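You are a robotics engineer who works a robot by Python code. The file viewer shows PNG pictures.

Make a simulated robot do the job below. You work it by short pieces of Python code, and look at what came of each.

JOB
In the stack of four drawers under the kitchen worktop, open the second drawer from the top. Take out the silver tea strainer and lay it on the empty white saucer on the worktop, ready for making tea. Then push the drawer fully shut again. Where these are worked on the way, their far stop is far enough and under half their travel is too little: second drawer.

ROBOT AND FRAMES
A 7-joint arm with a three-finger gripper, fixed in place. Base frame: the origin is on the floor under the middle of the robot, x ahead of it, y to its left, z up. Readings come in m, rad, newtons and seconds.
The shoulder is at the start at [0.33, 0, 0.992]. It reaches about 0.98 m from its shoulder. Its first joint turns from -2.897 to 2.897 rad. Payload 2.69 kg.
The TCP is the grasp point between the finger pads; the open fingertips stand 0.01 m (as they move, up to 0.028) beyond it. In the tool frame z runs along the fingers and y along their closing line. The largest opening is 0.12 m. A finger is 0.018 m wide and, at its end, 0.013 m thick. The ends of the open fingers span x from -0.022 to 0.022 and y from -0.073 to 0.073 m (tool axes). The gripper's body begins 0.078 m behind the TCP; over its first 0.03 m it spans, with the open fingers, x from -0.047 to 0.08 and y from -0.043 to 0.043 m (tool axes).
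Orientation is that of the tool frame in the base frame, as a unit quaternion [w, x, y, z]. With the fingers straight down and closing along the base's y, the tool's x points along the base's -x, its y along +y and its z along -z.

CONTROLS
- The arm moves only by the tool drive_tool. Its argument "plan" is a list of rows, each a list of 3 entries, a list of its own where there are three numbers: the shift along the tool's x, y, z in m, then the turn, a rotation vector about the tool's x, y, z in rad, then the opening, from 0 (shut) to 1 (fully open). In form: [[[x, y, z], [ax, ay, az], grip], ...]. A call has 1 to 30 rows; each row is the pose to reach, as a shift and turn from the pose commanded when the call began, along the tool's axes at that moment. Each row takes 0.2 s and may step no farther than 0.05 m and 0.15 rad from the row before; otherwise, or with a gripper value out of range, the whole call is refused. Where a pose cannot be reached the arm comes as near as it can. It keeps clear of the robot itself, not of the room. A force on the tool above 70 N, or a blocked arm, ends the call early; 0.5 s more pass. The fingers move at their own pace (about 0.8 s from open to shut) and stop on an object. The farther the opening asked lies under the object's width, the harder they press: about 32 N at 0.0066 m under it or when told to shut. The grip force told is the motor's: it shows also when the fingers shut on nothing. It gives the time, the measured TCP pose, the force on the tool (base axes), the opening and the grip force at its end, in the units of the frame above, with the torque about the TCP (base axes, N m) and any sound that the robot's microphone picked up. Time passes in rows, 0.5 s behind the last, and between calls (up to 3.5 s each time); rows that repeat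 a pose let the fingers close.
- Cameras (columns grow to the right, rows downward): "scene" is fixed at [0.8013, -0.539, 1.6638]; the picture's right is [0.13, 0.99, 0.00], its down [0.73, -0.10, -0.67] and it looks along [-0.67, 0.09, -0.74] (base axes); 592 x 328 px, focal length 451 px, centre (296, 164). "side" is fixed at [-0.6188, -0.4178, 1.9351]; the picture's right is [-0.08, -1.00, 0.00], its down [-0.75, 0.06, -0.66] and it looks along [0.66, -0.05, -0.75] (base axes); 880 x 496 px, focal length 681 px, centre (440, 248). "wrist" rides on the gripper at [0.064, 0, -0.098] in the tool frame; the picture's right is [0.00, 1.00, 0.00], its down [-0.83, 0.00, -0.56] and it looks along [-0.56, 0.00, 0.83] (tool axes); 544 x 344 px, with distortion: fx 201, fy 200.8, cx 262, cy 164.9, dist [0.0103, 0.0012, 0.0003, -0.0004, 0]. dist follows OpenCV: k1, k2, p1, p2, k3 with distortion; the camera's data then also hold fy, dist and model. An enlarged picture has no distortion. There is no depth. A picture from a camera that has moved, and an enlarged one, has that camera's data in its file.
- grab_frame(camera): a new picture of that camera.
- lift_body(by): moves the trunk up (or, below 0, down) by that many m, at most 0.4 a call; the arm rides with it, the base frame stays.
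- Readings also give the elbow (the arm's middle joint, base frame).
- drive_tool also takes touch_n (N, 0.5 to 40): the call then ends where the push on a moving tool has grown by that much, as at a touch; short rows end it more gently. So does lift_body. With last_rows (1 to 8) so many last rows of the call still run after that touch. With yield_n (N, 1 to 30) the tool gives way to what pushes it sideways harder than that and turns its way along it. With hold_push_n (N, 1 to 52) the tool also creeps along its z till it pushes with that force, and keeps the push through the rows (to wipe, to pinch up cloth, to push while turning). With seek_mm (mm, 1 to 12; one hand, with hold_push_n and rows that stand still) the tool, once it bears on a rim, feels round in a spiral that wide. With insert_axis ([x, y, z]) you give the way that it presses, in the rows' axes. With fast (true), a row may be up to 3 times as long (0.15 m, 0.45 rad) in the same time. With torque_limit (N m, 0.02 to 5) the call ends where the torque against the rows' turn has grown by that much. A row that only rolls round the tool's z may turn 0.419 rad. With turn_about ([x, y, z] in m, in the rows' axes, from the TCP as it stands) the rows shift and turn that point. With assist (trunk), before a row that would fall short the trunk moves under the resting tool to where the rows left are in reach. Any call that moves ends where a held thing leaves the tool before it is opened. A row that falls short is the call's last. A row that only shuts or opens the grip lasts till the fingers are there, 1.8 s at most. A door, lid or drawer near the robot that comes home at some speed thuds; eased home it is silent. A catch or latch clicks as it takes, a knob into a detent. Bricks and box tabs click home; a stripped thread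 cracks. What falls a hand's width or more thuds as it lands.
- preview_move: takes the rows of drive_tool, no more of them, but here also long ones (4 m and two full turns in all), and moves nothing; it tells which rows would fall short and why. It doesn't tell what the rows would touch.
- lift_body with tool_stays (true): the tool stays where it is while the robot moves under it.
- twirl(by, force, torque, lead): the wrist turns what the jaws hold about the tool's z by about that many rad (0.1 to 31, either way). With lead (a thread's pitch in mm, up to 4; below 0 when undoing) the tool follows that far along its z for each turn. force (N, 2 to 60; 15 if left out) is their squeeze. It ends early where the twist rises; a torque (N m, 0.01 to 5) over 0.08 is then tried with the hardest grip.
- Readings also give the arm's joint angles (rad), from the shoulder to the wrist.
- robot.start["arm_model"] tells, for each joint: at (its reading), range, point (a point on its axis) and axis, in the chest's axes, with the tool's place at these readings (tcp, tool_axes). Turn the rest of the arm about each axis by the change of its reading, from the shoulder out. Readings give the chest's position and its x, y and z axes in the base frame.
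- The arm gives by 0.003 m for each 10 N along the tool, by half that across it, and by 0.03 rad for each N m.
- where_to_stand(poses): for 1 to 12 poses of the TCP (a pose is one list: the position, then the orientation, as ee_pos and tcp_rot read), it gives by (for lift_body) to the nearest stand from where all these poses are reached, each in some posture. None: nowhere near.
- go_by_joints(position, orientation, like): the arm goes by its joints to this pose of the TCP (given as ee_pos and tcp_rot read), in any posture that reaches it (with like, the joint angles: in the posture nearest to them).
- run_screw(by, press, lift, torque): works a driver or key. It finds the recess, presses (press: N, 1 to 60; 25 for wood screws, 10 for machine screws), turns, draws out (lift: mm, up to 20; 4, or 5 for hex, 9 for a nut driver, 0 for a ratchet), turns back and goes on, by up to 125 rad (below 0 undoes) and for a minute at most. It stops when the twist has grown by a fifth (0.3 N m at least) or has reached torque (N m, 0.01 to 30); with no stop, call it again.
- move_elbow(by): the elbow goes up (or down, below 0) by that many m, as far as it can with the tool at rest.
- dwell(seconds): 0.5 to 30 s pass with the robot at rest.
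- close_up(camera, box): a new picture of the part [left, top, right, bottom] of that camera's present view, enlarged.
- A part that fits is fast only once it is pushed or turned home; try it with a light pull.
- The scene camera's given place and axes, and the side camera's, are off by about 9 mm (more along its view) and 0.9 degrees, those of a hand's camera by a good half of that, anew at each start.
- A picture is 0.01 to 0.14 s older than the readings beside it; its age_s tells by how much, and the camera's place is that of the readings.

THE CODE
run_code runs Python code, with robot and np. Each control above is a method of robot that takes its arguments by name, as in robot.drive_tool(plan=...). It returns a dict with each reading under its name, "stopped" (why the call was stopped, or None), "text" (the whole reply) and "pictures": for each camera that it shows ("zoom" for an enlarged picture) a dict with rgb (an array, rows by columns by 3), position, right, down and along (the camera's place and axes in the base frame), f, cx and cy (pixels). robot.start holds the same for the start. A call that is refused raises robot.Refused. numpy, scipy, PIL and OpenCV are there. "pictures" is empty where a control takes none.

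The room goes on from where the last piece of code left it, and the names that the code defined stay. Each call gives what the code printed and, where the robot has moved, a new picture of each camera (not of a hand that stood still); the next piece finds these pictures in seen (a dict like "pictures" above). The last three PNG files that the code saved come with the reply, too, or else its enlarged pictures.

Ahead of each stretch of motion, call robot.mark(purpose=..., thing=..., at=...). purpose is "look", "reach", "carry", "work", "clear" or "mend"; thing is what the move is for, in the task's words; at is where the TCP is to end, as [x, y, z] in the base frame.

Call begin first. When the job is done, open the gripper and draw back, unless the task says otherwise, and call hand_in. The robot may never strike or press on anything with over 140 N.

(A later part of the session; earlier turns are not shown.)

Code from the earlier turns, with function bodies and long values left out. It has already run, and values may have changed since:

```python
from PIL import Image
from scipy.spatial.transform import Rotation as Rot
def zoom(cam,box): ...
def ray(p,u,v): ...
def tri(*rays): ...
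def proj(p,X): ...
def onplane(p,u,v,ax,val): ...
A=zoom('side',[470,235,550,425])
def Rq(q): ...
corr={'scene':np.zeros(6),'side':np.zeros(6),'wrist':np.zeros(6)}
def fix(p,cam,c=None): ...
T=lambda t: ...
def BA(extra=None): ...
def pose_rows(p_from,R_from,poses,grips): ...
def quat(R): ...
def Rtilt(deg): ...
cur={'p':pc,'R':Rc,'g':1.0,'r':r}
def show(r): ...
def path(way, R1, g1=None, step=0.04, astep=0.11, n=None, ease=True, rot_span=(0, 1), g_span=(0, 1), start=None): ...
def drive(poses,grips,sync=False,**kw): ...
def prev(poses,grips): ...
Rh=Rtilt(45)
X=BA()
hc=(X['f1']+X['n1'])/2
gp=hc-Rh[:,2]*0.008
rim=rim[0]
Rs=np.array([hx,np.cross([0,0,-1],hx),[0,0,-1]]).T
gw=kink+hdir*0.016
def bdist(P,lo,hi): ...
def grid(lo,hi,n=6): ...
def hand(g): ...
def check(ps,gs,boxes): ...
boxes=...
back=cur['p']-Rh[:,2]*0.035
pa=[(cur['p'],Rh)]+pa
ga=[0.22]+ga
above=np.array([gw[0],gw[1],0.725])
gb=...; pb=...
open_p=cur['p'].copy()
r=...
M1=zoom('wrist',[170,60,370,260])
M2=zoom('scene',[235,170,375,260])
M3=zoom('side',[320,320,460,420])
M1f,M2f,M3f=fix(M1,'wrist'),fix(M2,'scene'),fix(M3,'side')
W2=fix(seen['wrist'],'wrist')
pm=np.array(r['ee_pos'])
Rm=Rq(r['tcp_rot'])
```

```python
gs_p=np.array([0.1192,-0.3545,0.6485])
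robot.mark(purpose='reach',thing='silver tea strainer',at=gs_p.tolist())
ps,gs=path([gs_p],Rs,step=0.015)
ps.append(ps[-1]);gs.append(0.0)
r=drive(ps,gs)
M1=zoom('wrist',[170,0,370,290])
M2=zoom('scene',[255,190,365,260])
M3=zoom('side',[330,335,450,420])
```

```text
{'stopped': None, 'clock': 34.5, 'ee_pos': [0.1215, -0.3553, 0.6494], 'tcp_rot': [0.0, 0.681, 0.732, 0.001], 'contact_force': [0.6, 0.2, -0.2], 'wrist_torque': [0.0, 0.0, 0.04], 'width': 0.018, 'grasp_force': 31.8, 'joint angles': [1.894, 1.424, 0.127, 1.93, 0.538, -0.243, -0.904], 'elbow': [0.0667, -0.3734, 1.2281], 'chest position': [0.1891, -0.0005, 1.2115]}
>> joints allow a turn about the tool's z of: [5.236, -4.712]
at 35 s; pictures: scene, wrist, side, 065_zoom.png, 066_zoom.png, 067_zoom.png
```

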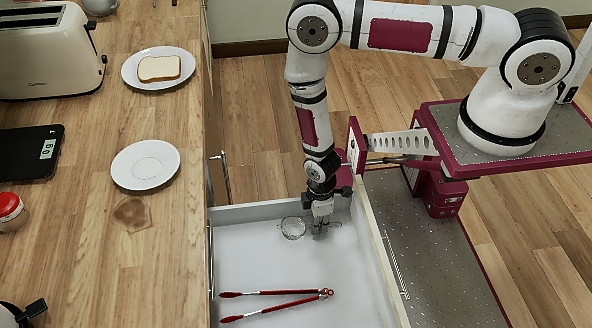

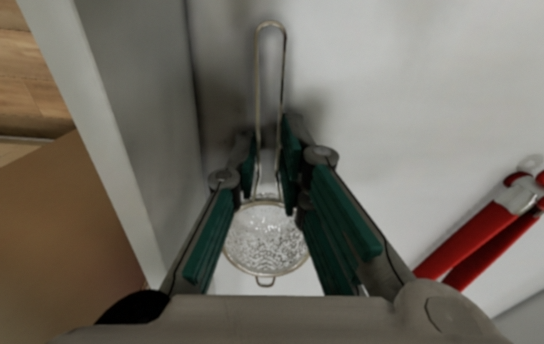

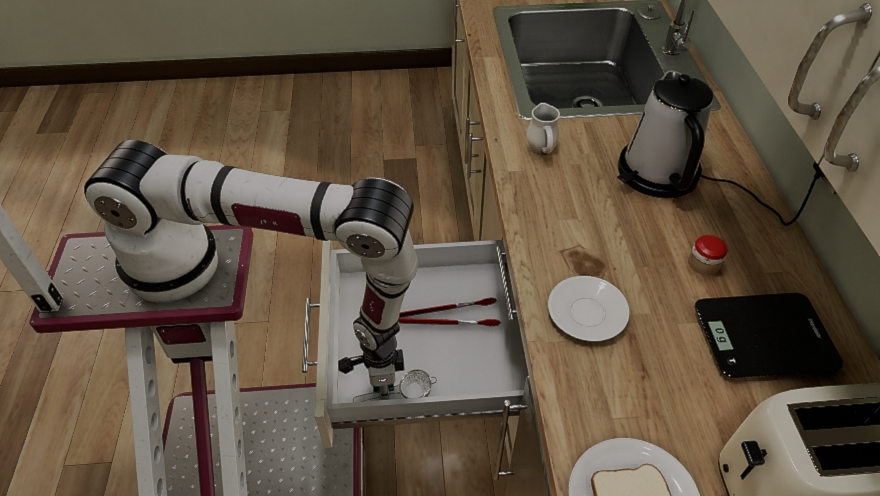

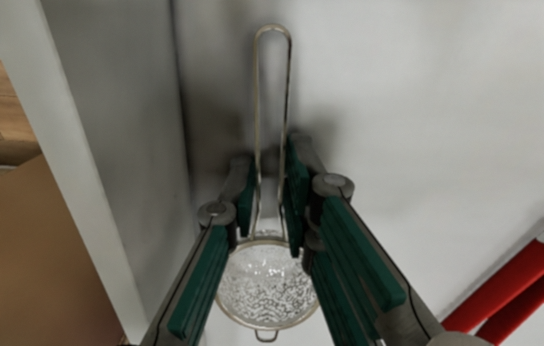

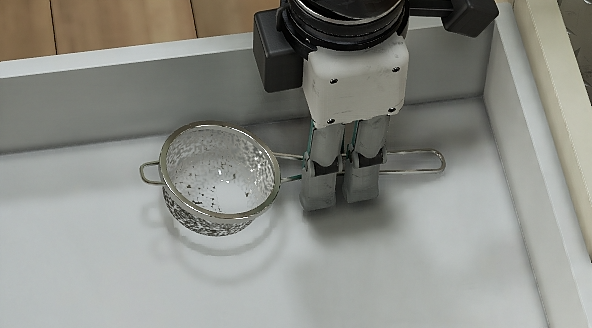

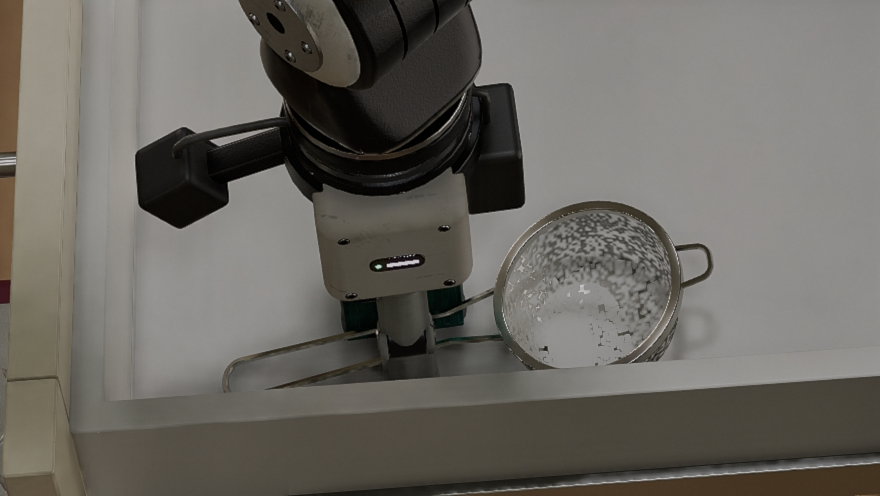

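```python
Wg=seen['wrist']
pg=np.array(r['ee_pos']);Rg=Rq(r['tcp_rot'])
rim_t=Rg.T@(rim-pg);rim_t[1]=0;print(rim_t)
sc=np.array([0.103,-0.752,0.913])
a=np.radians(22);hx2=np.array([np.sin(a),np.cos(a),0])
Rv=np.array([hx2,np.cross([0,0,-1],hx2),[0,0,-1]]).T
Rp=Rv@Rot.from_euler('y',8,degrees=True).as_matrix()
print('tool z',Rp[:,2],'rim off',Rp@rim_t)
low_t=np.array([-0.06,0,0.033])
place=sc-hx2*0.006-Rp@rim_t;place[2]=sc[2]-(Rp@low_t)[2];print('place',place)
hover=place+[0,0,0.025]
ps,gs=path([[0.125,-0.355,0.90],[0.125,-0.40,1.09],[place[0],place[1]+0.03,1.09],hover],Rp,0.0,rot_span=(0.25,0.9),step=0.035)
for p,R in ps: print(p,'ear',p+R@[-0.115,0,-0.012],'bottom',p+R@[-0.09,0,0.033])
t=prev(ps+[(place-[0,0,0.005],Rp)],gs+[0.0])
if 'every row' in t and (Rp@rim_t)[2]<0:
    robot.mark(purpose='carry',thing='silver tea strainer',at=place.tolist())
    r=drive(ps,gs)
    N1=zoom('wrist',[120,0,420,300])
    N2=zoom('scene',[100,115,230,200])
    N3=zoom('side',[500,245,650,350])
```

```text
[-0.0687  0.     -0.0019]
tool z [ 0.0521  0.129  -0.9903] rim off [-0.0256 -0.0634 -0.0077]
place [ 0.1264 -0.6942  0.954 ]
[ 0.1193 -0.3545  0.6545] ear [ 0.1274 -0.4692  0.6665] bottom [ 0.1256 -0.4443  0.6215]
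[ 0.1196 -0.3546  0.668 ] ear [ 0.1277 -0.4694  0.68  ] bottom [ 0.126  -0.4444  0.635 ]
[ 0.1201 -0.3551  0.6891] ear [ 0.1282 -0.4698  0.7011] bottom [ 0.1264 -0.4449  0.6561]
[ 0.1207 -0.3562  0.7176] ear [ 0.1287 -0.4709  0.7296] bottom [ 0.127  -0.446   0.6846]
[ 0.1213 -0.3586  0.7521] ear [ 0.1294 -0.4733  0.7641] bottom [ 0.1276 -0.4484  0.7191]
[ 0.1219 -0.3624  0.7865] ear [ 0.13   -0.4772  0.7985] bottom [ 0.1282 -0.4522  0.7535]
[ 0.1225 -0.368   0.8206] ear [ 0.1293 -0.4828  0.8322] bottom [ 0.1278 -0.4577  0.7873]
[ 0.123  -0.3757  0.8543] ear [ 0.1255 -0.4909  0.8646] bottom [ 0.1251 -0.4652  0.82  ]
[ 0.1235 -0.386   0.8873] ear [ 0.1217 -0.5013  0.8963] bottom [ 0.1223 -0.4751  0.852 ]
[ 0.1239 -0.3994  0.9192] ear [ 0.1179 -0.5146  0.9269] bottom [ 0.1195 -0.488   0.8828]
[ 0.1243 -0.4162  0.9493] ear [ 0.114  -0.5312  0.9557] bottom [ 0.1167 -0.5042  0.912 ]
[ 0.1247 -0.437   0.977 ] ear [ 0.1101 -0.5516  0.982 ] bottom [ 0.1139 -0.5242  0.9386]
[ 0.125  -0.4617  1.0012] ear [ 0.1061 -0.5757  1.0049] bottom [ 0.1111 -0.5479  0.9618]
[ 0.1252 -0.49    1.0208] ear [ 0.1022 -0.6033  1.0232] bottom [ 0.1082 -0.5753  0.9805]
[ 0.1255 -0.5215  1.0352] ear [ 0.0983 -0.6338  1.0362] bottom [ 0.1054 -0.6056  0.9938]
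[ 0.1257 -0.555   1.0435] ear [ 0.0943 -0.6663  1.0432] bottom [ 0.1026 -0.6378  1.0011]
[ 0.1259 -0.5895  1.0453] ear [ 0.0904 -0.6995  1.0437] bottom [ 0.0998 -0.6709  1.002 ]
[ 0.1261 -0.6236  1.0401] ear [ 0.0866 -0.7322  1.0372] bottom [ 0.0971 -0.7035  0.9958]
[ 0.1262 -0.6554  1.0268] ear [ 0.0829 -0.7625  1.0227] bottom [ 0.0946 -0.7338  0.9816]
[ 0.1263 -0.6765  1.0101] ear [ 0.083  -0.7837  1.006 ] bottom [ 0.0946 -0.7549  0.9649]
[ 0.1263 -0.688   0.9943] ear [ 0.0831 -0.7952  0.9902] bottom [ 0.0947 -0.7664  0.9491]
[ 0.1264 -0.6929  0.9833] ear [ 0.0831 -0.8     0.9792] bottom [ 0.0947 -0.7713  0.9381]
[ 0.1264 -0.6942  0.979 ] ear [ 0.0831 -0.8013  0.9749] bottom [ 0.0947 -0.7726  0.9338]
every row is in reach
{'stopped': None, 'clock': 39.7, 'ee_pos': [0.1268, -0.6954, 0.9795], 'tcp_rot': [-0.039, 0.826, 0.559, 0.059], 'contact_force': [-0.1, 1.2, -0.6], 'wrist_torque': [-0.01, -0.04, 0.01], 'width': 0.0176, 'grasp_force': 31.7, 'joint angles': [1.522, 1.309, -0.534, 0.63, 0.555, 1.424, 0.108], 'elbow': [0.1889, -0.3872, 1.2783], 'chest position': [0.1882, -0.0007, 1.2098]}
>> joints allow a turn about the tool's z of: [2.967, -3.316]
at 40 s; pictures: scene, wrist, side, 071_zoom.png, 072_zoom.png, 073_zoom.png
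```

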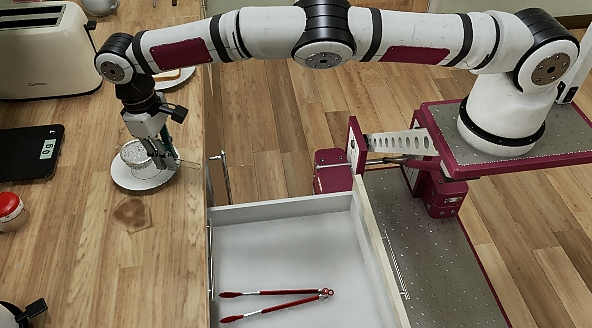

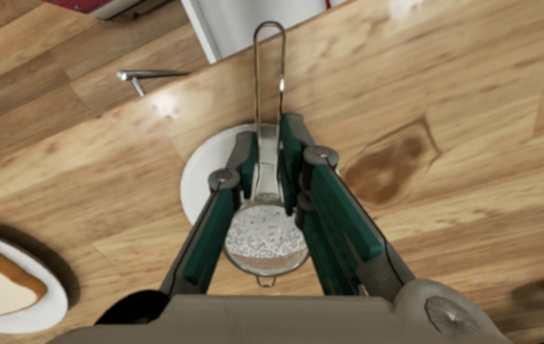

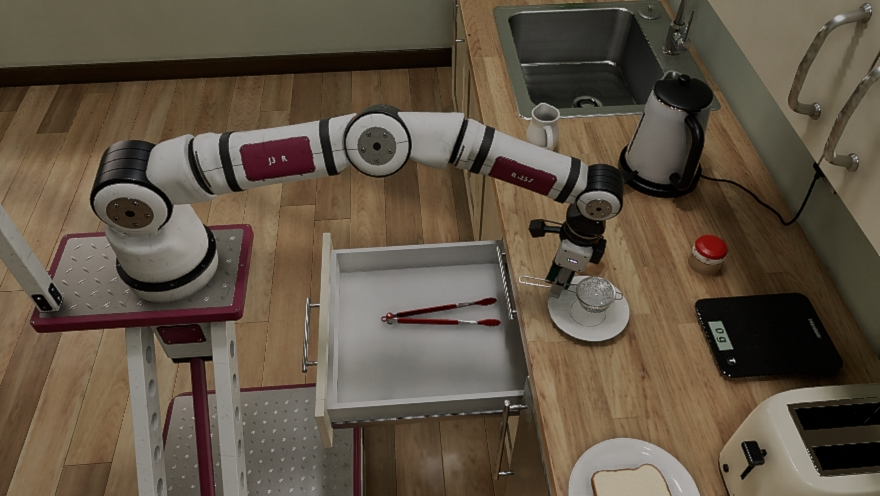

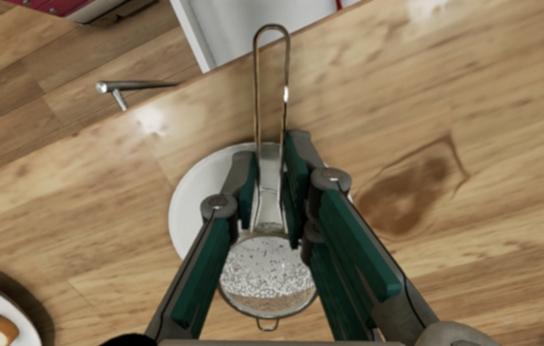

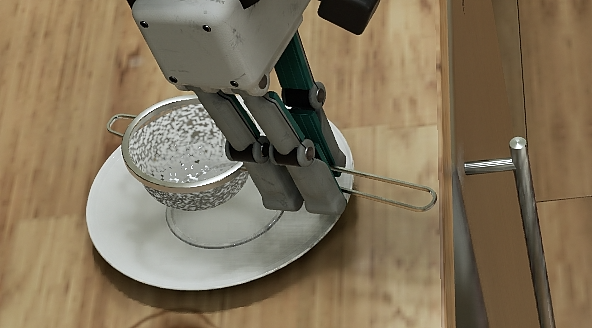

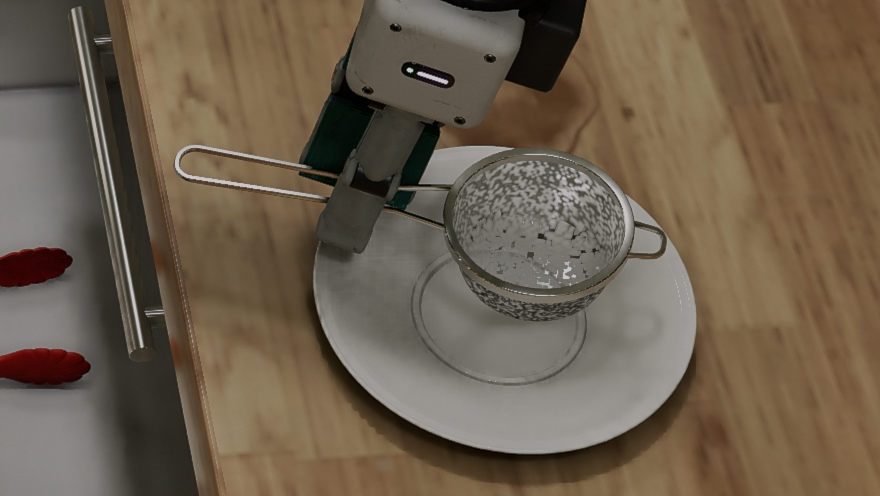

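```python
N2f,N3f=fix(N2,'scene'),fix(N3,'side')
e2=tri(ray(N2f,109,124),ray(N3f,664,242));t2=tri(ray(N2f,435,199),ray(N3f,177,162))
print(e2,t2)
d2=t2[0]-e2[0];d2/=np.linalg.norm(d2);rc=e2[0]+d2*0.0468;print('rim centre',rc,'off saucer',rc-sc)
if np.linalg.norm((rc-sc)[:2])<0.012:
    robot.mark(purpose='carry',thing='silver tea strainer',at=place.tolist())
    dz=np.cumsum([0.005,0.005,0.005,0.004]+[0.002]*2+[0.0012]*8)
    ps=[(hover-[0,0,d],Rp) for d in dz];gs=[0.0]*len(ps)
    r=drive(ps,gs,touch_n=2.0)
    N1=zoom('wrist',[120,0,420,300])
    N2=zoom('scene',[100,115,230,200])
    N3=zoom('side',[500,255,650,355])
```

```text
(array([ 0.0891, -0.8019,  0.9754]), [0.0003, 0.0003]) (array([ 0.1554, -0.6269,  0.9583]), [0.0, 0.0])
rim centre [ 0.1056 -0.7583  0.9711] off saucer [ 0.0026 -0.0063  0.0581]
{'stopped': "stopped in row 7: the force on the tool changed by as much as was asked; the commanded pose now lies on the row's line, as far along as the tool got", 'clock': 41.6, 'ee_pos': [0.1284, -0.6941, 0.9582], 'tcp_rot': [-0.039, 0.826, 0.559, 0.058], 'contact_force': [0.5, 0.3, -0.4], 'wrist_torque': [0.01, 0.02, 0.01], 'width': 0.0176, 'grasp_force': 31.6, 'joint angles': [1.525, 1.34, -0.527, 0.625, 0.557, 1.398, 0.108], 'elbow': [0.1913, -0.3898, 1.2701], 'chest position': [0.1882, -0.0007, 1.2098]}
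>> joints allow a turn about the tool's z of: [2.967, -3.316]
>> stopped in row 7: the force on the tool changed by as much as was asked; the commanded pose now lies on the row's line, as far along as the tool got
at 42 s; pictures: scene, wrist, side, 076_zoom.png, 077_zoom.png, 078_zoom.png
```

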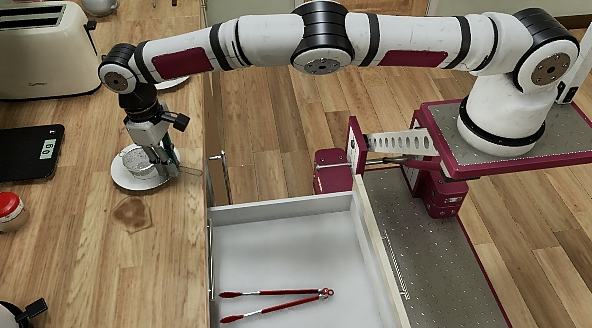

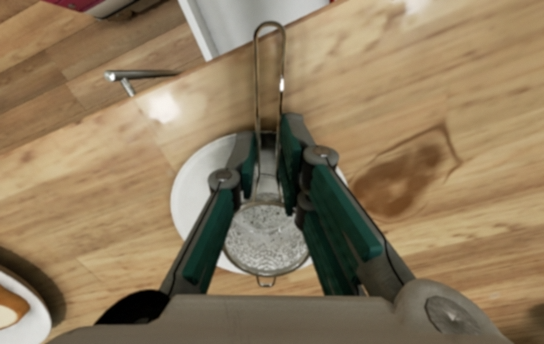

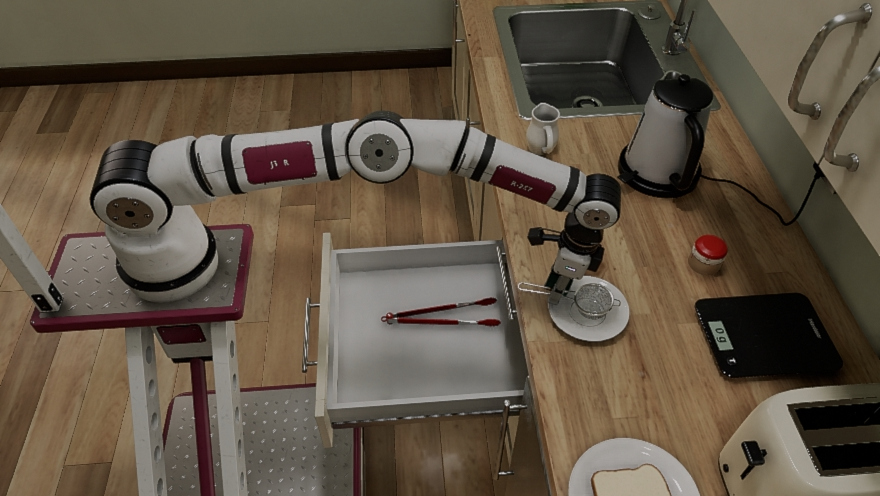

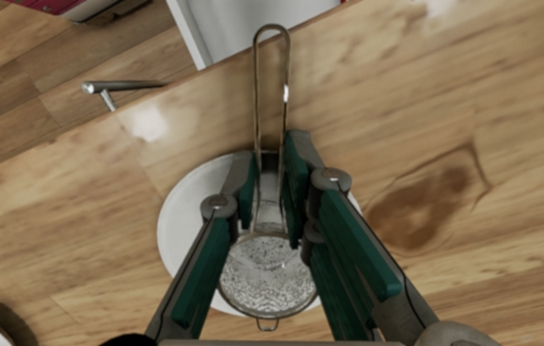

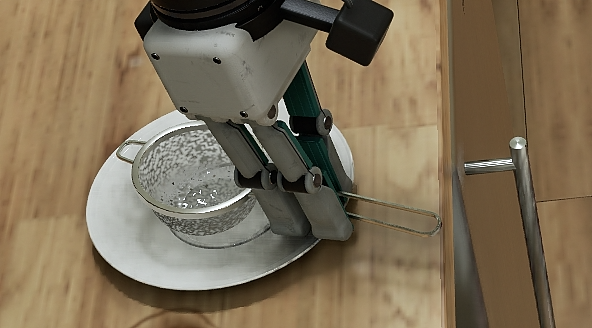

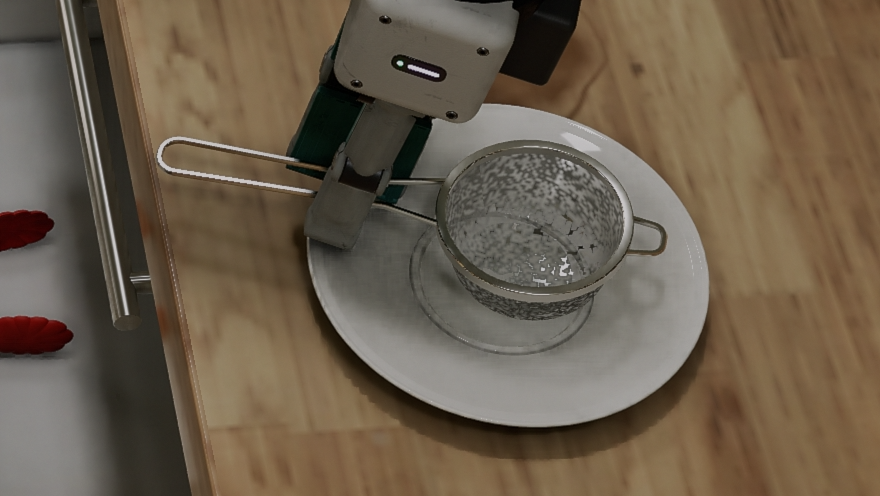

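```python
up=cur['p']+[0.003,0.008,0.055]
robot.mark(purpose='clear',thing='silver tea strainer',at=up.tolist())
ps,gs=path([up],cur['R'],0.3,step=0.016,start=(cur['p'],cur['R'],0.3))
r=drive([(cur['p'],cur['R'])]+ps,[0.3]+gs)
N1=zoom('wrist',[120,0,420,300])
N2=zoom('scene',[100,115,230,200])
N3=zoom('side',[500,255,650,355])
```

```text
{'stopped': None, 'clock': 43.5, 'ee_pos': [0.1305, -0.687, 1.0127], 'tcp_rot': [-0.039, 0.826, 0.559, 0.058], 'contact_force': [0.8, -0.3, 0.6], 'wrist_torque': [-0.03, 0.02, 0.03], 'width': 0.0356, 'grasp_force': 0.0, 'joint angles': [1.501, 1.229, -0.534, 0.71, 0.536, 1.431, 0.096], 'elbow': [0.1965, -0.3817, 1.3116], 'chest position': [0.1882, -0.0006, 1.2098]}
>> joints allow a turn about the tool's z of: [2.967, -3.316]
at 43 s; pictures: scene, wrist, side, 081_zoom.png, 082_zoom.png, 083_zoom.png
```

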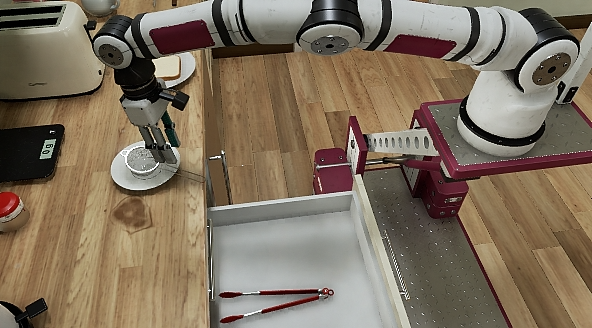

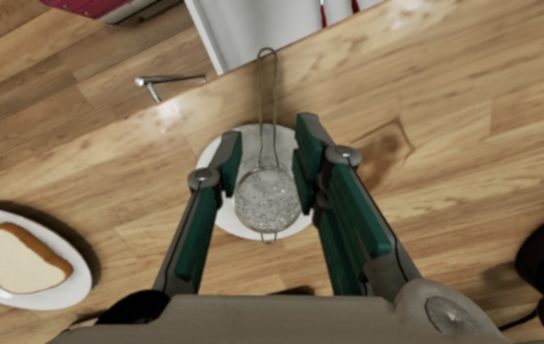

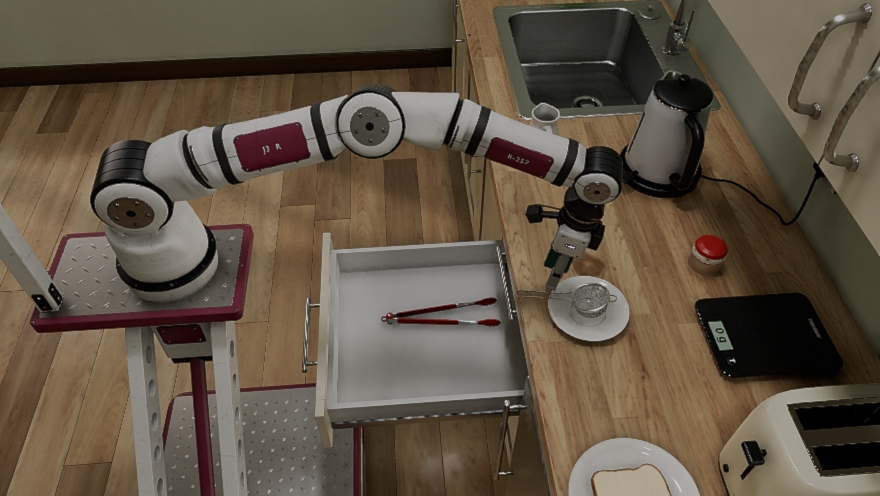

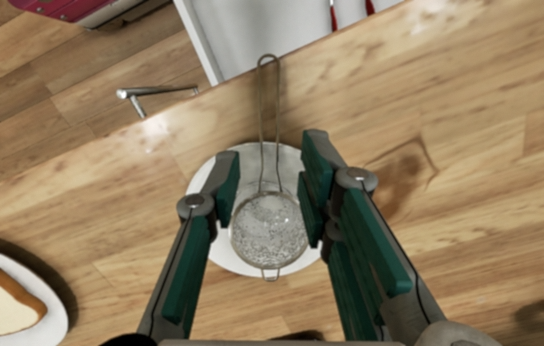

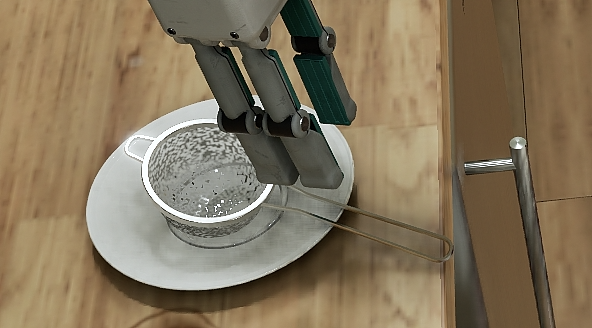

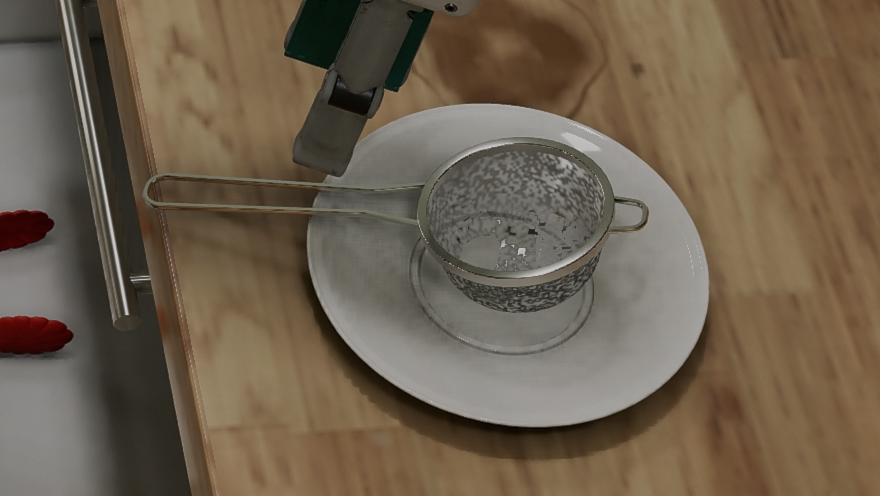

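```python
N2f,N3f=fix(N2,'scene'),fix(N3,'side')
print('ear',*tri(ray(N2f,127,145),ray(N3f,645,217)),'tip',*tri(ray(N2f,451,251),ray(N3f,145,191)))
Sf={k:fix(v,k) for k,v in seen.items() if k in corr}
O1=zoom('side',[270,285,350,385]);O1f=fix(O1,'side')
print('bar ends expected at',proj(O1f,X['f1']+[0,0.449,0]),proj(O1f,X['n1']+[0,0.449,0]))
g2=open_p+[0.008,-0.001,0]
back2=g2-Rh[:,2]*0.04
pb,gb=path([[0.17,-0.55,1.05],[0.33,-0.45,0.80],[0.52,-0.18,0.83],[0.35,-0.105,0.78],back2],Rh,0.24,rot_span=(0.1,0.78),astep=0.135,step=0.042)
check(pb,gb,boxes);print(len(pb),max(Rot.from_matrix(a[1].T@b[1]).magnitude() for a,b in zip(pb,pb[1:])))
prev(pb+[(g2,Rh),(g2-[0,0.2,0],Rh),(g2-[0,0.455,0],Rh)],gb+[0.22]*3)
```

```text
ear [ 0.0939 -0.795   0.9624] [0.0007, 0.0007] tip [ 0.1562 -0.624   0.9144] [0.0004, 0.0004]
bar ends expected at [427.3657  66.0809] [404.176  426.9005]
[ 0.1328 -0.6816  1.0143] 0.3 {'front': 0.496, 'wall': 0.295, 'plat': 0.479, 'top': 0.074} wrist-plat 0.618
[ 0.1362 -0.6713  1.0159] 0.3 {'front': 0.488, 'wall': 0.297, 'plat': 0.47, 'top': 0.075} wrist-plat 0.609
[ 0.1427 -0.6556  1.0161] 0.3 {'front': 0.475, 'wall': 0.297, 'plat': 0.454, 'top': 0.075} wrist-plat 0.595
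[ 0.1529 -0.6352  1.0128] 0.3 {'front': 0.456, 'wall': 0.296, 'plat': 0.434, 'top': 0.072} wrist-plat 0.575
[ 0.1672 -0.6112  1.0048] 0.29 {'front': 0.433, 'wall': 0.291, 'plat': 0.407, 'top': 0.064} wrist-plat 0.548
[ 0.185  -0.585   0.9923] 0.29 {'front': 0.406, 'wall': 0.284, 'plat': 0.374, 'top': 0.055} wrist-plat 0.511
[ 0.2034 -0.56    0.9783] 0.29 {'front': 0.376, 'wall': 0.277, 'plat': 0.343, 'top': 0.059} wrist-plat 0.472
[ 0.2219 -0.5356  0.9635] 0.29 {'front': 0.345, 'wall': 0.272, 'plat': 0.313, 'top': 0.075} wrist-plat 0.432
[ 0.2405 -0.5113  0.9485] 0.28 {'front': 0.314, 'wall': 0.267, 'plat': 0.281, 'top': 0.097} wrist-plat 0.391
[ 0.259  -0.487   0.9336] 0.28 {'front': 0.284, 'wall': 0.265, 'plat': 0.248, 'top': 0.122} wrist-plat 0.349
[ 0.2772 -0.4623  0.9188] 0.28 {'front': 0.254, 'wall': 0.265, 'plat': 0.213, 'top': 0.14} wrist-plat 0.307
[ 0.295  -0.4372  0.9044] 0.28 {'front': 0.225, 'wall': 0.268, 'plat': 0.18, 'top': 0.161} wrist-plat 0.267
[ 0.3122 -0.4114  0.8903] 0.27 {'front': 0.196, 'wall': 0.273, 'plat': 0.15, 'top': 0.185} wrist-plat 0.228
[ 0.3287 -0.385   0.8767] 0.27 {'front': 0.168, 'wall': 0.279, 'plat': 0.121, 'top': 0.211} wrist-plat 0.192
[ 0.344  -0.3577  0.8634] 0.27 {'front': 0.14, 'wall': 0.287, 'plat': 0.095, 'top': 0.236} wrist-plat 0.161
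[ 0.358  -0.3295  0.8504] 0.26 {'front': 0.112, 'wall': 0.294, 'plat': 0.075, 'top': 0.263} wrist-plat 0.137
[ 0.37   -0.3004  0.8376] 0.26 {'front': 0.086, 'wall': 0.298, 'plat': 0.063, 'top': 0.292} wrist-plat 0.122
[ 0.3795 -0.2703  0.8248] 0.26 {'front': 0.062, 'wall': 0.301, 'plat': 0.055, 'top': 0.323} wrist-plat 0.119
[ 0.3852 -0.2395  0.8117] 0.26 {'front': 0.045, 'wall': 0.299, 'plat': 0.058, 'top': 0.355} wrist-plat 0.114
[ 0.3856 -0.2085  0.7977] 0.25 {'front': 0.033, 'wall': 0.293, 'plat': 0.07, 'top': 0.388} wrist-plat 0.104
[ 0.3785 -0.1793  0.782 ] 0.25 {'front': 0.037, 'wall': 0.288, 'plat': 0.079, 'top': 0.42} wrist-plat 0.099
[ 0.3626 -0.1556  0.7638] 0.25 {'front': 0.041, 'wall': 0.278, 'plat': 0.088, 'top': 0.448} wrist-plat 0.093
[ 0.3398 -0.1414  0.7432] 0.25 {'front': 0.038, 'wall': 0.258, 'plat': 0.104, 'top': 0.467} wrist-plat 0.092
[ 0.3192 -0.1376  0.7248] 0.24 {'front': 0.038, 'wall': 0.239, 'plat': 0.122, 'top': 0.476} wrist-plat 0.099
[ 0.3038 -0.1391  0.7094] 0.24 {'front': 0.037, 'wall': 0.222, 'plat': 0.138, 'top': 0.479} wrist-plat 0.11
[ 0.2936 -0.1423  0.6978] 0.24 {'front': 0.033, 'wall': 0.209, 'plat': 0.149, 'top': 0.48} wrist-plat 0.121
[ 0.2879 -0.1452  0.6905] 0.24 {'front': 0.031, 'wall': 0.201, 'plat': 0.157, 'top': 0.481} wrist-plat 0.128
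[ 0.2859 -0.1464  0.6877] 0.24 {'front': 0.029, 'wall': 0.198, 'plat': 0.159, 'top': 0.481} wrist-plat 0.131
28 0.13580105367162104
Traceback (most recent call last):
  File "code25", line 10, in <module>
    prev(pb+[(g2,Rh),(g2-[0,0.2,0],Rh),(g2-[0,0.455,0],Rh)],gb+[0.22]*3)
    ~~~~^^^^^^^^^^^^^^^^^^^^^^^^^^^^^^^^^^^^^^^^^^^^^^^^^^^^^^^^^^^^^^^^
  File "code9", line 34, in prev
    t=robot.preview_move(plan=pose_rows(cur['p'],cur['R'],poses,grips))['text'];print(t);return t
      ~~~~~~~~~~~~~~~~~~^^^^^^^^^^^^^^^^^^^^^^^^^^^^^^^^^^^^^^^^^^^^^^^
Refused: the rows must be a list of 1 to 30 entries
at 43 s; pictures: 085_zoom.png
```

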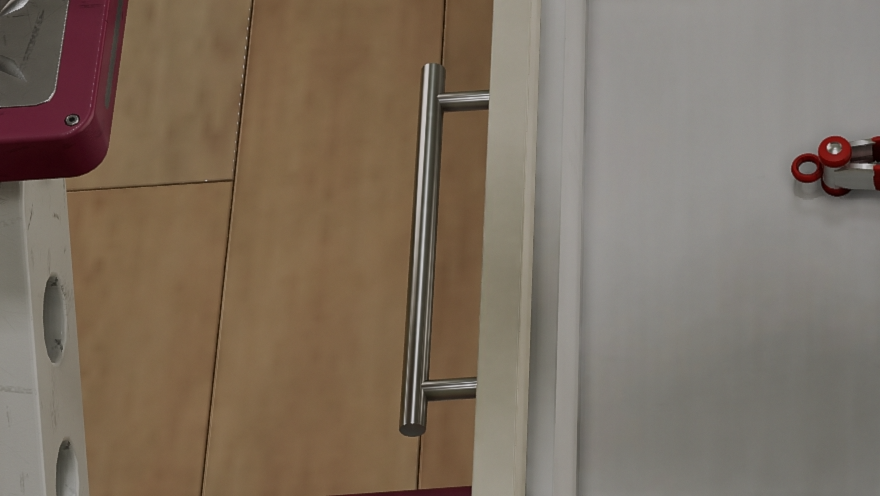

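```python
t=prev(pb+[(g2,Rh),(g2-[0,0.455,0],Rh)],gb+[0.22]*2)
if 'every row' in t:
    robot.mark(purpose='reach',thing='second drawer',at=g2.tolist())
    r=drive(pb,gb)
    P1=zoom('wrist',[170,60,370,260]);P1f=fix(P1,'wrist')
    print(proj(P1f,X['f1']+[0,0.449,0]),proj(P1f,hc+[0,0.449,0]))
```

```text
every row is in reach
{'stopped': None, 'clock': 49.4, 'ee_pos': [0.2852, -0.1461, 0.689], 'tcp_rot': [0.0, 0.003, 0.923, -0.384], 'contact_force': [0.1, -0.4, 0.5], 'wrist_torque': [0.01, 0.02, 0.01], 'width': 0.0295, 'grasp_force': 0.2, 'joint angles': [-0.335, 1.822, -0.042, 2.32, 0.92, -0.929, -0.204], 'elbow': [0.5392, 0.1181, 1.0753], 'chest position': [0.1897, 0.0006, 1.2109]}
>> joints allow a turn about the tool's z of: [4.189, -3.316]
[267.0227 262.9063] [270.1752 103.1909]
at 49 s; pictures: scene, wrist, side, 088_zoom.png
```

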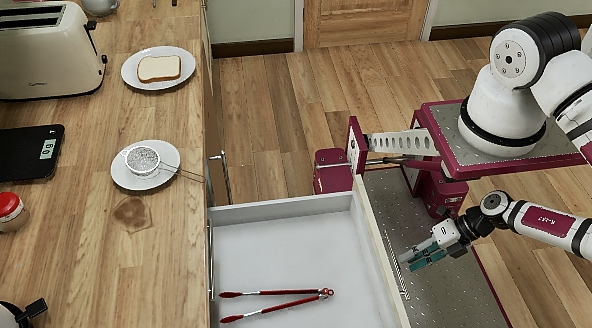

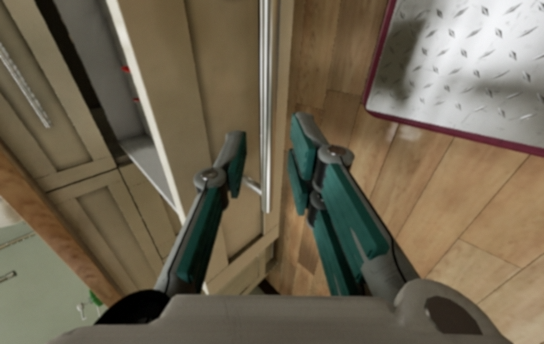

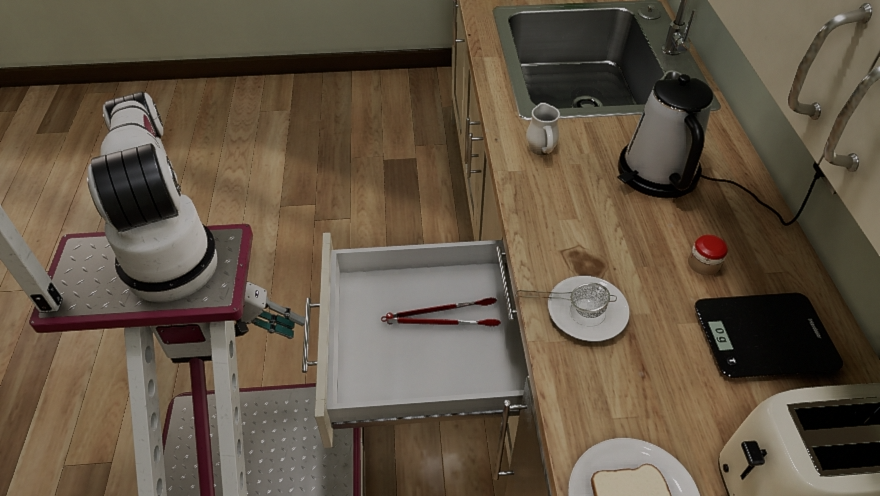

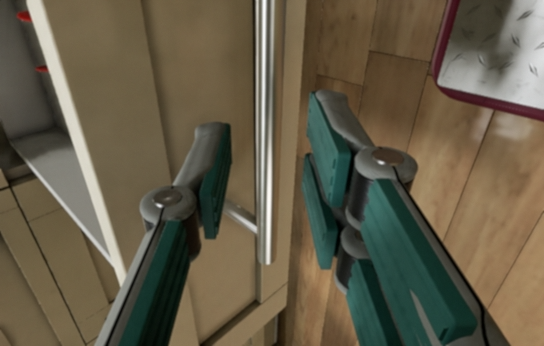

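```python
robot.mark(purpose='reach',thing='second drawer',at=g2.tolist())
ps,gs=path([g2],Rh,0.22,step=0.014,g_span=(0,0.3))
r=drive(ps+[ps[-1]],gs+[0.0])
if not r['stopped'] and 0.008<r['width']<0.014:
    shut=np.array([g2[0],gp[1],g2[2]])
    robot.mark(purpose='work',thing='second drawer',at=shut.tolist())
    ps,gs=path([shut+[0,0.018,0]],Rh,0.0,step=0.021)
    r=drive(ps,gs)
```

```text
{'stopped': None, 'clock': 51.0, 'ee_pos': [0.2863, -0.1745, 0.6601], 'tcp_rot': [0.001, 0.0, 0.922, -0.386], 'contact_force': [0.9, -1.0, 0.4], 'wrist_torque': [0.0, -0.01, -0.06], 'width': 0.0115, 'grasp_force': 32.1, 'joint angles': [-0.283, 1.895, -0.103, 2.231, 0.86, -0.92, -0.215], 'elbow': [0.534, 0.0981, 1.0512], 'chest position': [0.1893, 0.0005, 1.2112]}
>> joints allow a turn about the tool's z of: [4.538, -2.269]
{'stopped': None, 'clock': 56.4, 'ee_pos': [0.2861, -0.6055, 0.6609], 'tcp_rot': [0.0, 0.0, 0.924, -0.382], 'contact_force': [2.1, 2.5, 1.7], 'wrist_torque': [0.05, 0.04, -0.01], 'width': 0.0115, 'grasp_force': 31.9, 'joint angles': [0.705, 1.845, -0.785, 1.518, -0.023, -0.634, -0.3], 'elbow': [0.4544, -0.2626, 1.0816], 'chest position': [0.1884, -0.0025, 1.2105]}
>> joints allow a turn about the tool's z of: [5.934, -3.142]
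at 56 s; pictures: scene, wrist, side
```

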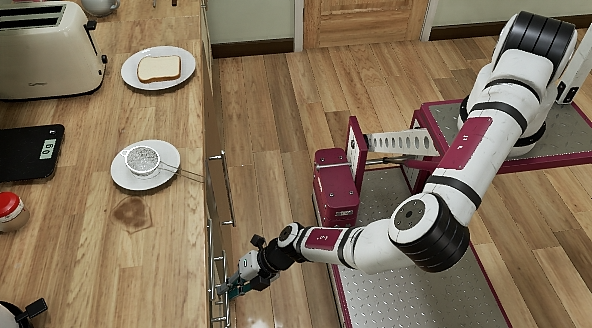

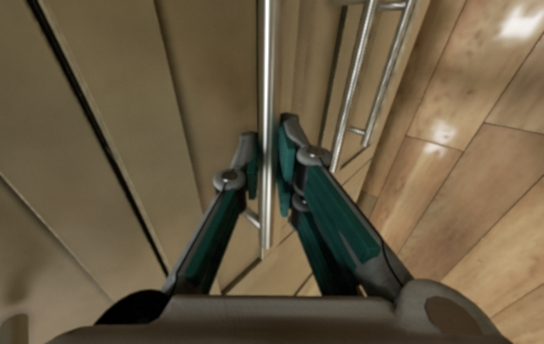

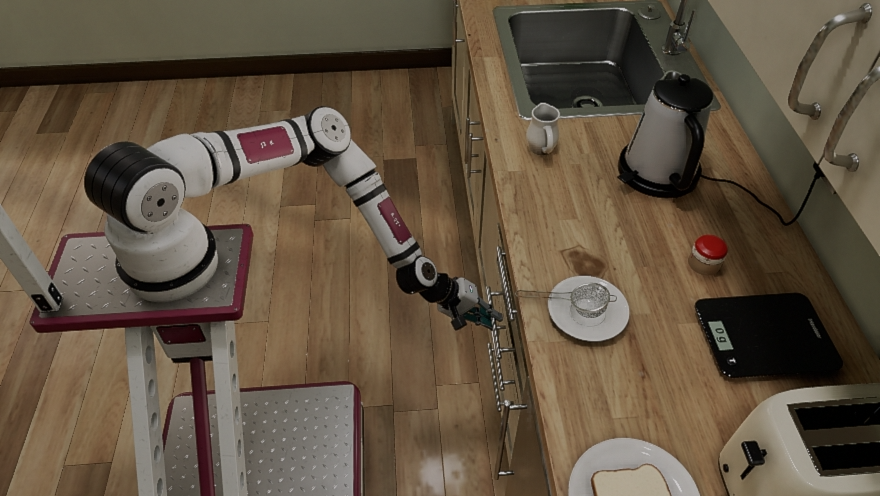

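```python
robot.mark(purpose='work',thing='second drawer',at=shut.tolist())
dy=np.cumsum([0.004]*3+[0.003]+[0.002]*7)
ps=[(cur['p']-[0,d,0],Rh) for d in dy]
r=drive(ps,[0.0]*len(ps),touch_n=9)
A2=zoom('side',[470,235,550,425])
Image.fromarray(np.hstack([A['rgb'][:,300:560],A2['rgb'][:,300:560]])).resize((1040,992)).save('cmp.png')
```

```text
{'stopped': "stopped in row 8: the force on the tool changed by as much as was asked; the commanded pose now lies on the row's line, as far along as the tool got", 'clock': 58.4, 'ee_pos': [0.2854, -0.6226, 0.6598], 'tcp_rot': [0.0, -0.001, 0.924, -0.382], 'contact_force': [1.1, 3.5, 2.8], 'wrist_torque': [0.08, 0.23, -0.04], 'width': 0.0112, 'grasp_force': 31.9, 'joint angles': [0.74, 1.843, -0.792, 1.463, -0.047, -0.602, -0.298], 'elbow': [0.4429, -0.2715, 1.0778], 'chest position': [0.1883, -0.0025, 1.2105]}
>> joints allow a turn about the tool's z of: [5.934, -3.142]
>> heard: click
>> stopped in row 8: the force on the tool changed by as much as was asked; the commanded pose now lies on the row's line, as far along as the tool got
at 58 s; pictures: scene, wrist, side, cmp.png
```

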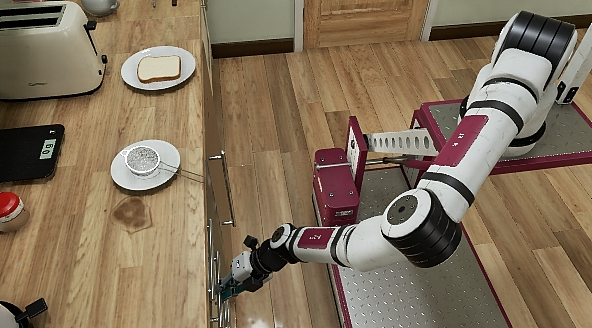

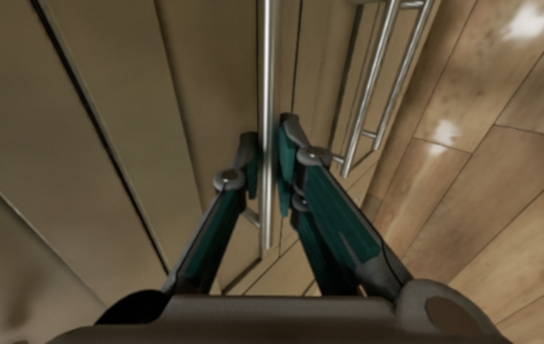

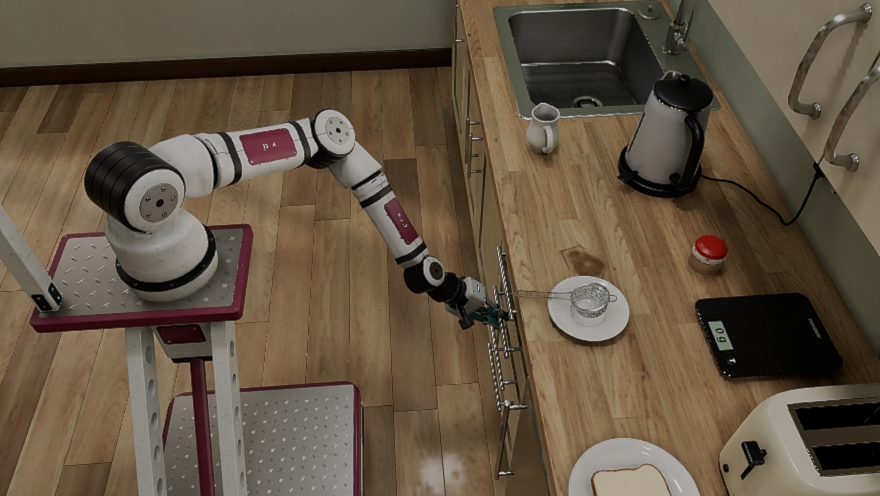

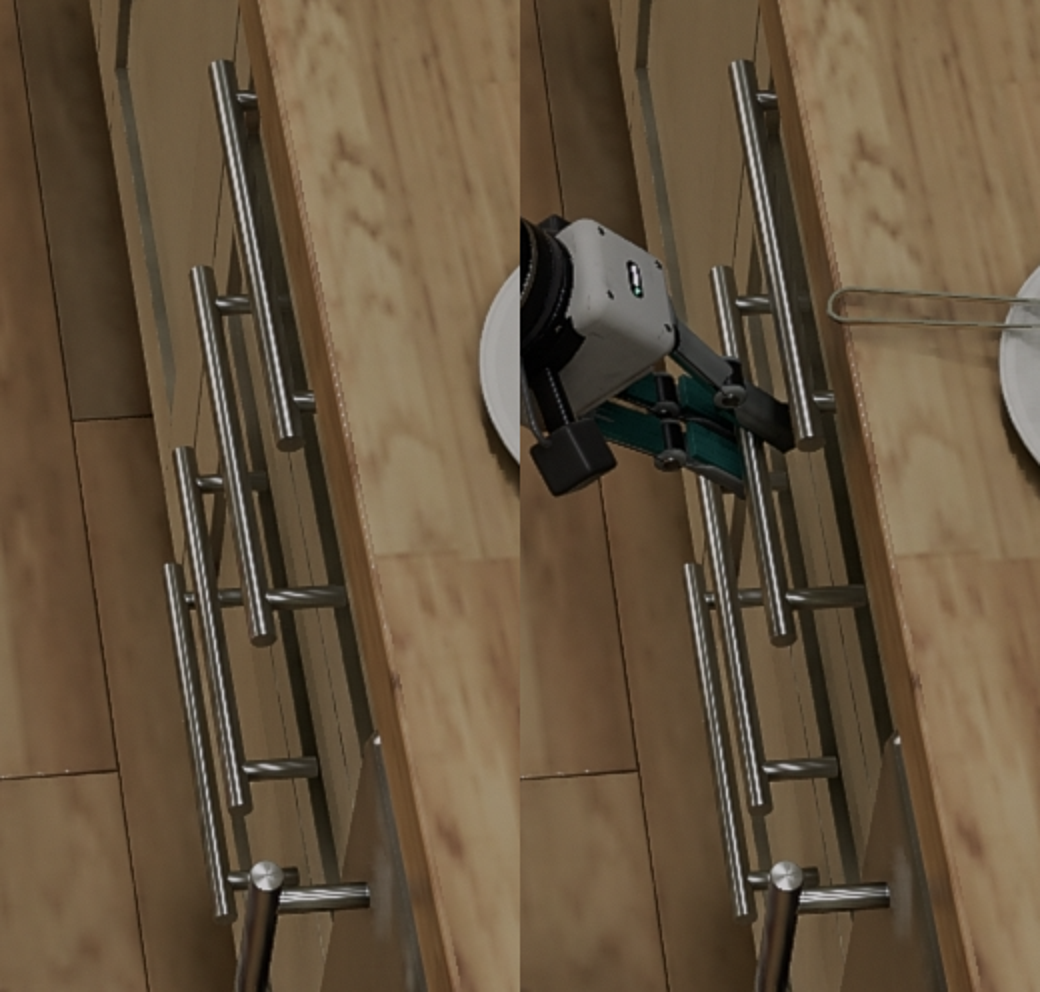

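```python
end=cur['p']-Rh[:,2]*0.19+[0,0.02,0]
robot.mark(purpose='clear',thing='second drawer',at=end.tolist())
ps,gs=path([cur['p']-Rh[:,2]*0.1,end],Rh,1.0,step=0.03,g_span=(0.45,1),start=(cur['p'],cur['R'],0.22))
r=drive([(cur['p'],cur['R'])]+ps,[0.22]+gs)
A2=zoom('side',[470,235,550,425])
Image.fromarray(np.vstack([A['rgb'],A2['rgb']])).save('cmp.png')
```

```text
{'stopped': None, 'clock': 61.1, 'ee_pos': [0.2863, -0.4679, 0.7933], 'tcp_rot': [-0.001, 0.0, 0.924, -0.381], 'contact_force': [0.1, 0.7, -0.2], 'wrist_torque': [0.04, -0.04, -0.04], 'width': 0.1202, 'grasp_force': 0.0, 'joint angles': [0.438, 1.567, -0.747, 2.211, -0.016, -0.942, -0.311], 'elbow': [0.5331, -0.1861, 1.1834], 'chest position': [0.1884, -0.0023, 1.2105]}
>> joints allow a turn about the tool's z of: [6.109, -3.491]
at 61 s; pictures: scene, wrist, side, cmp.png
```

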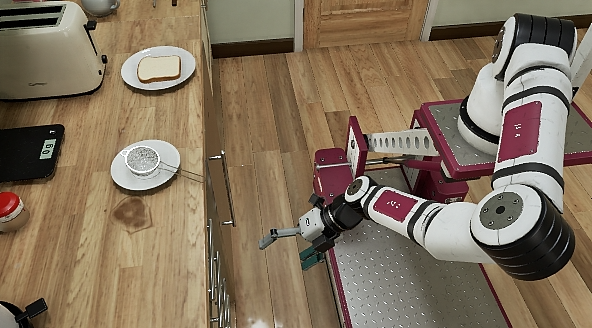

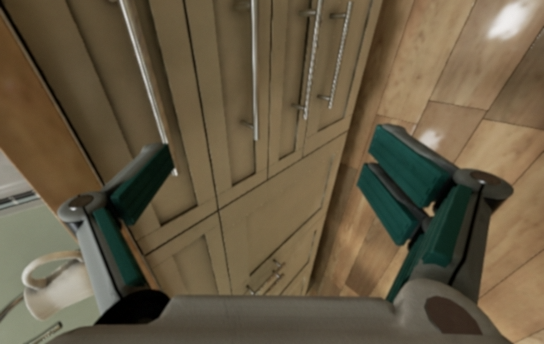

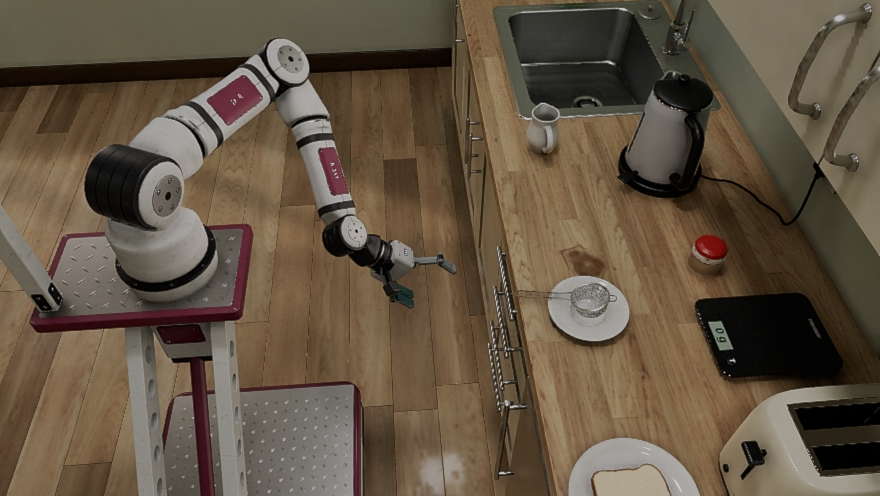

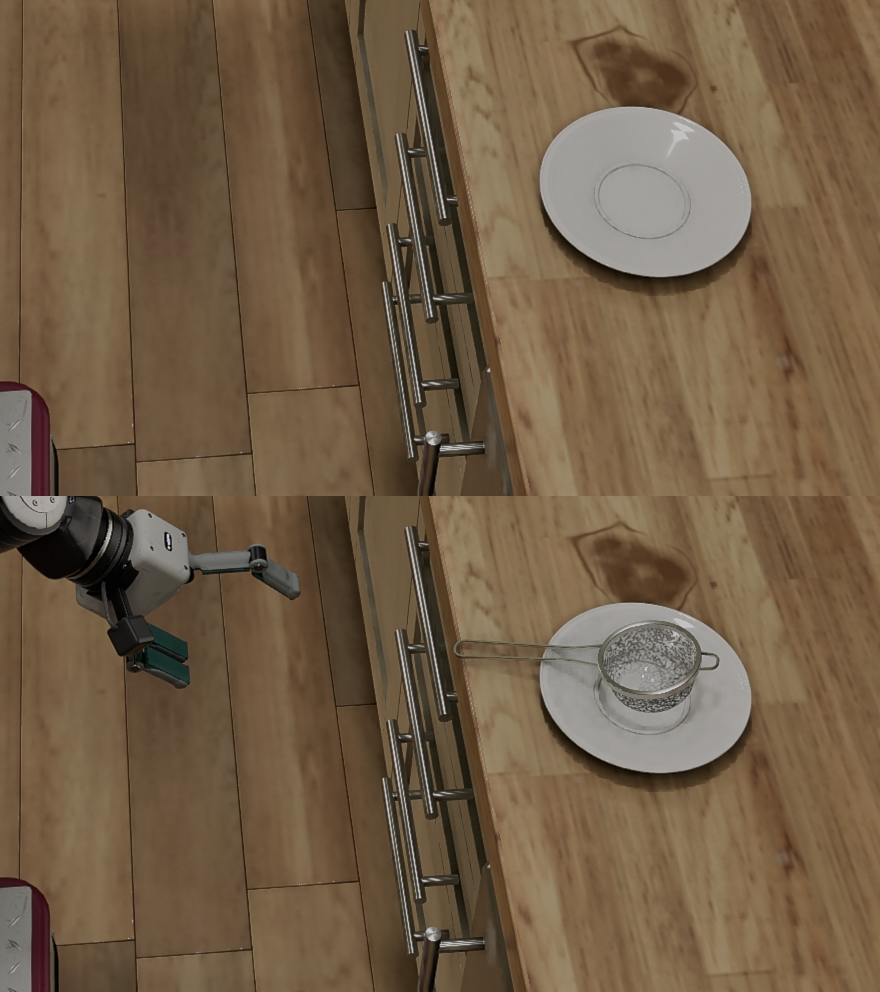

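Request:
hand_in()

```text
Handed in.
```

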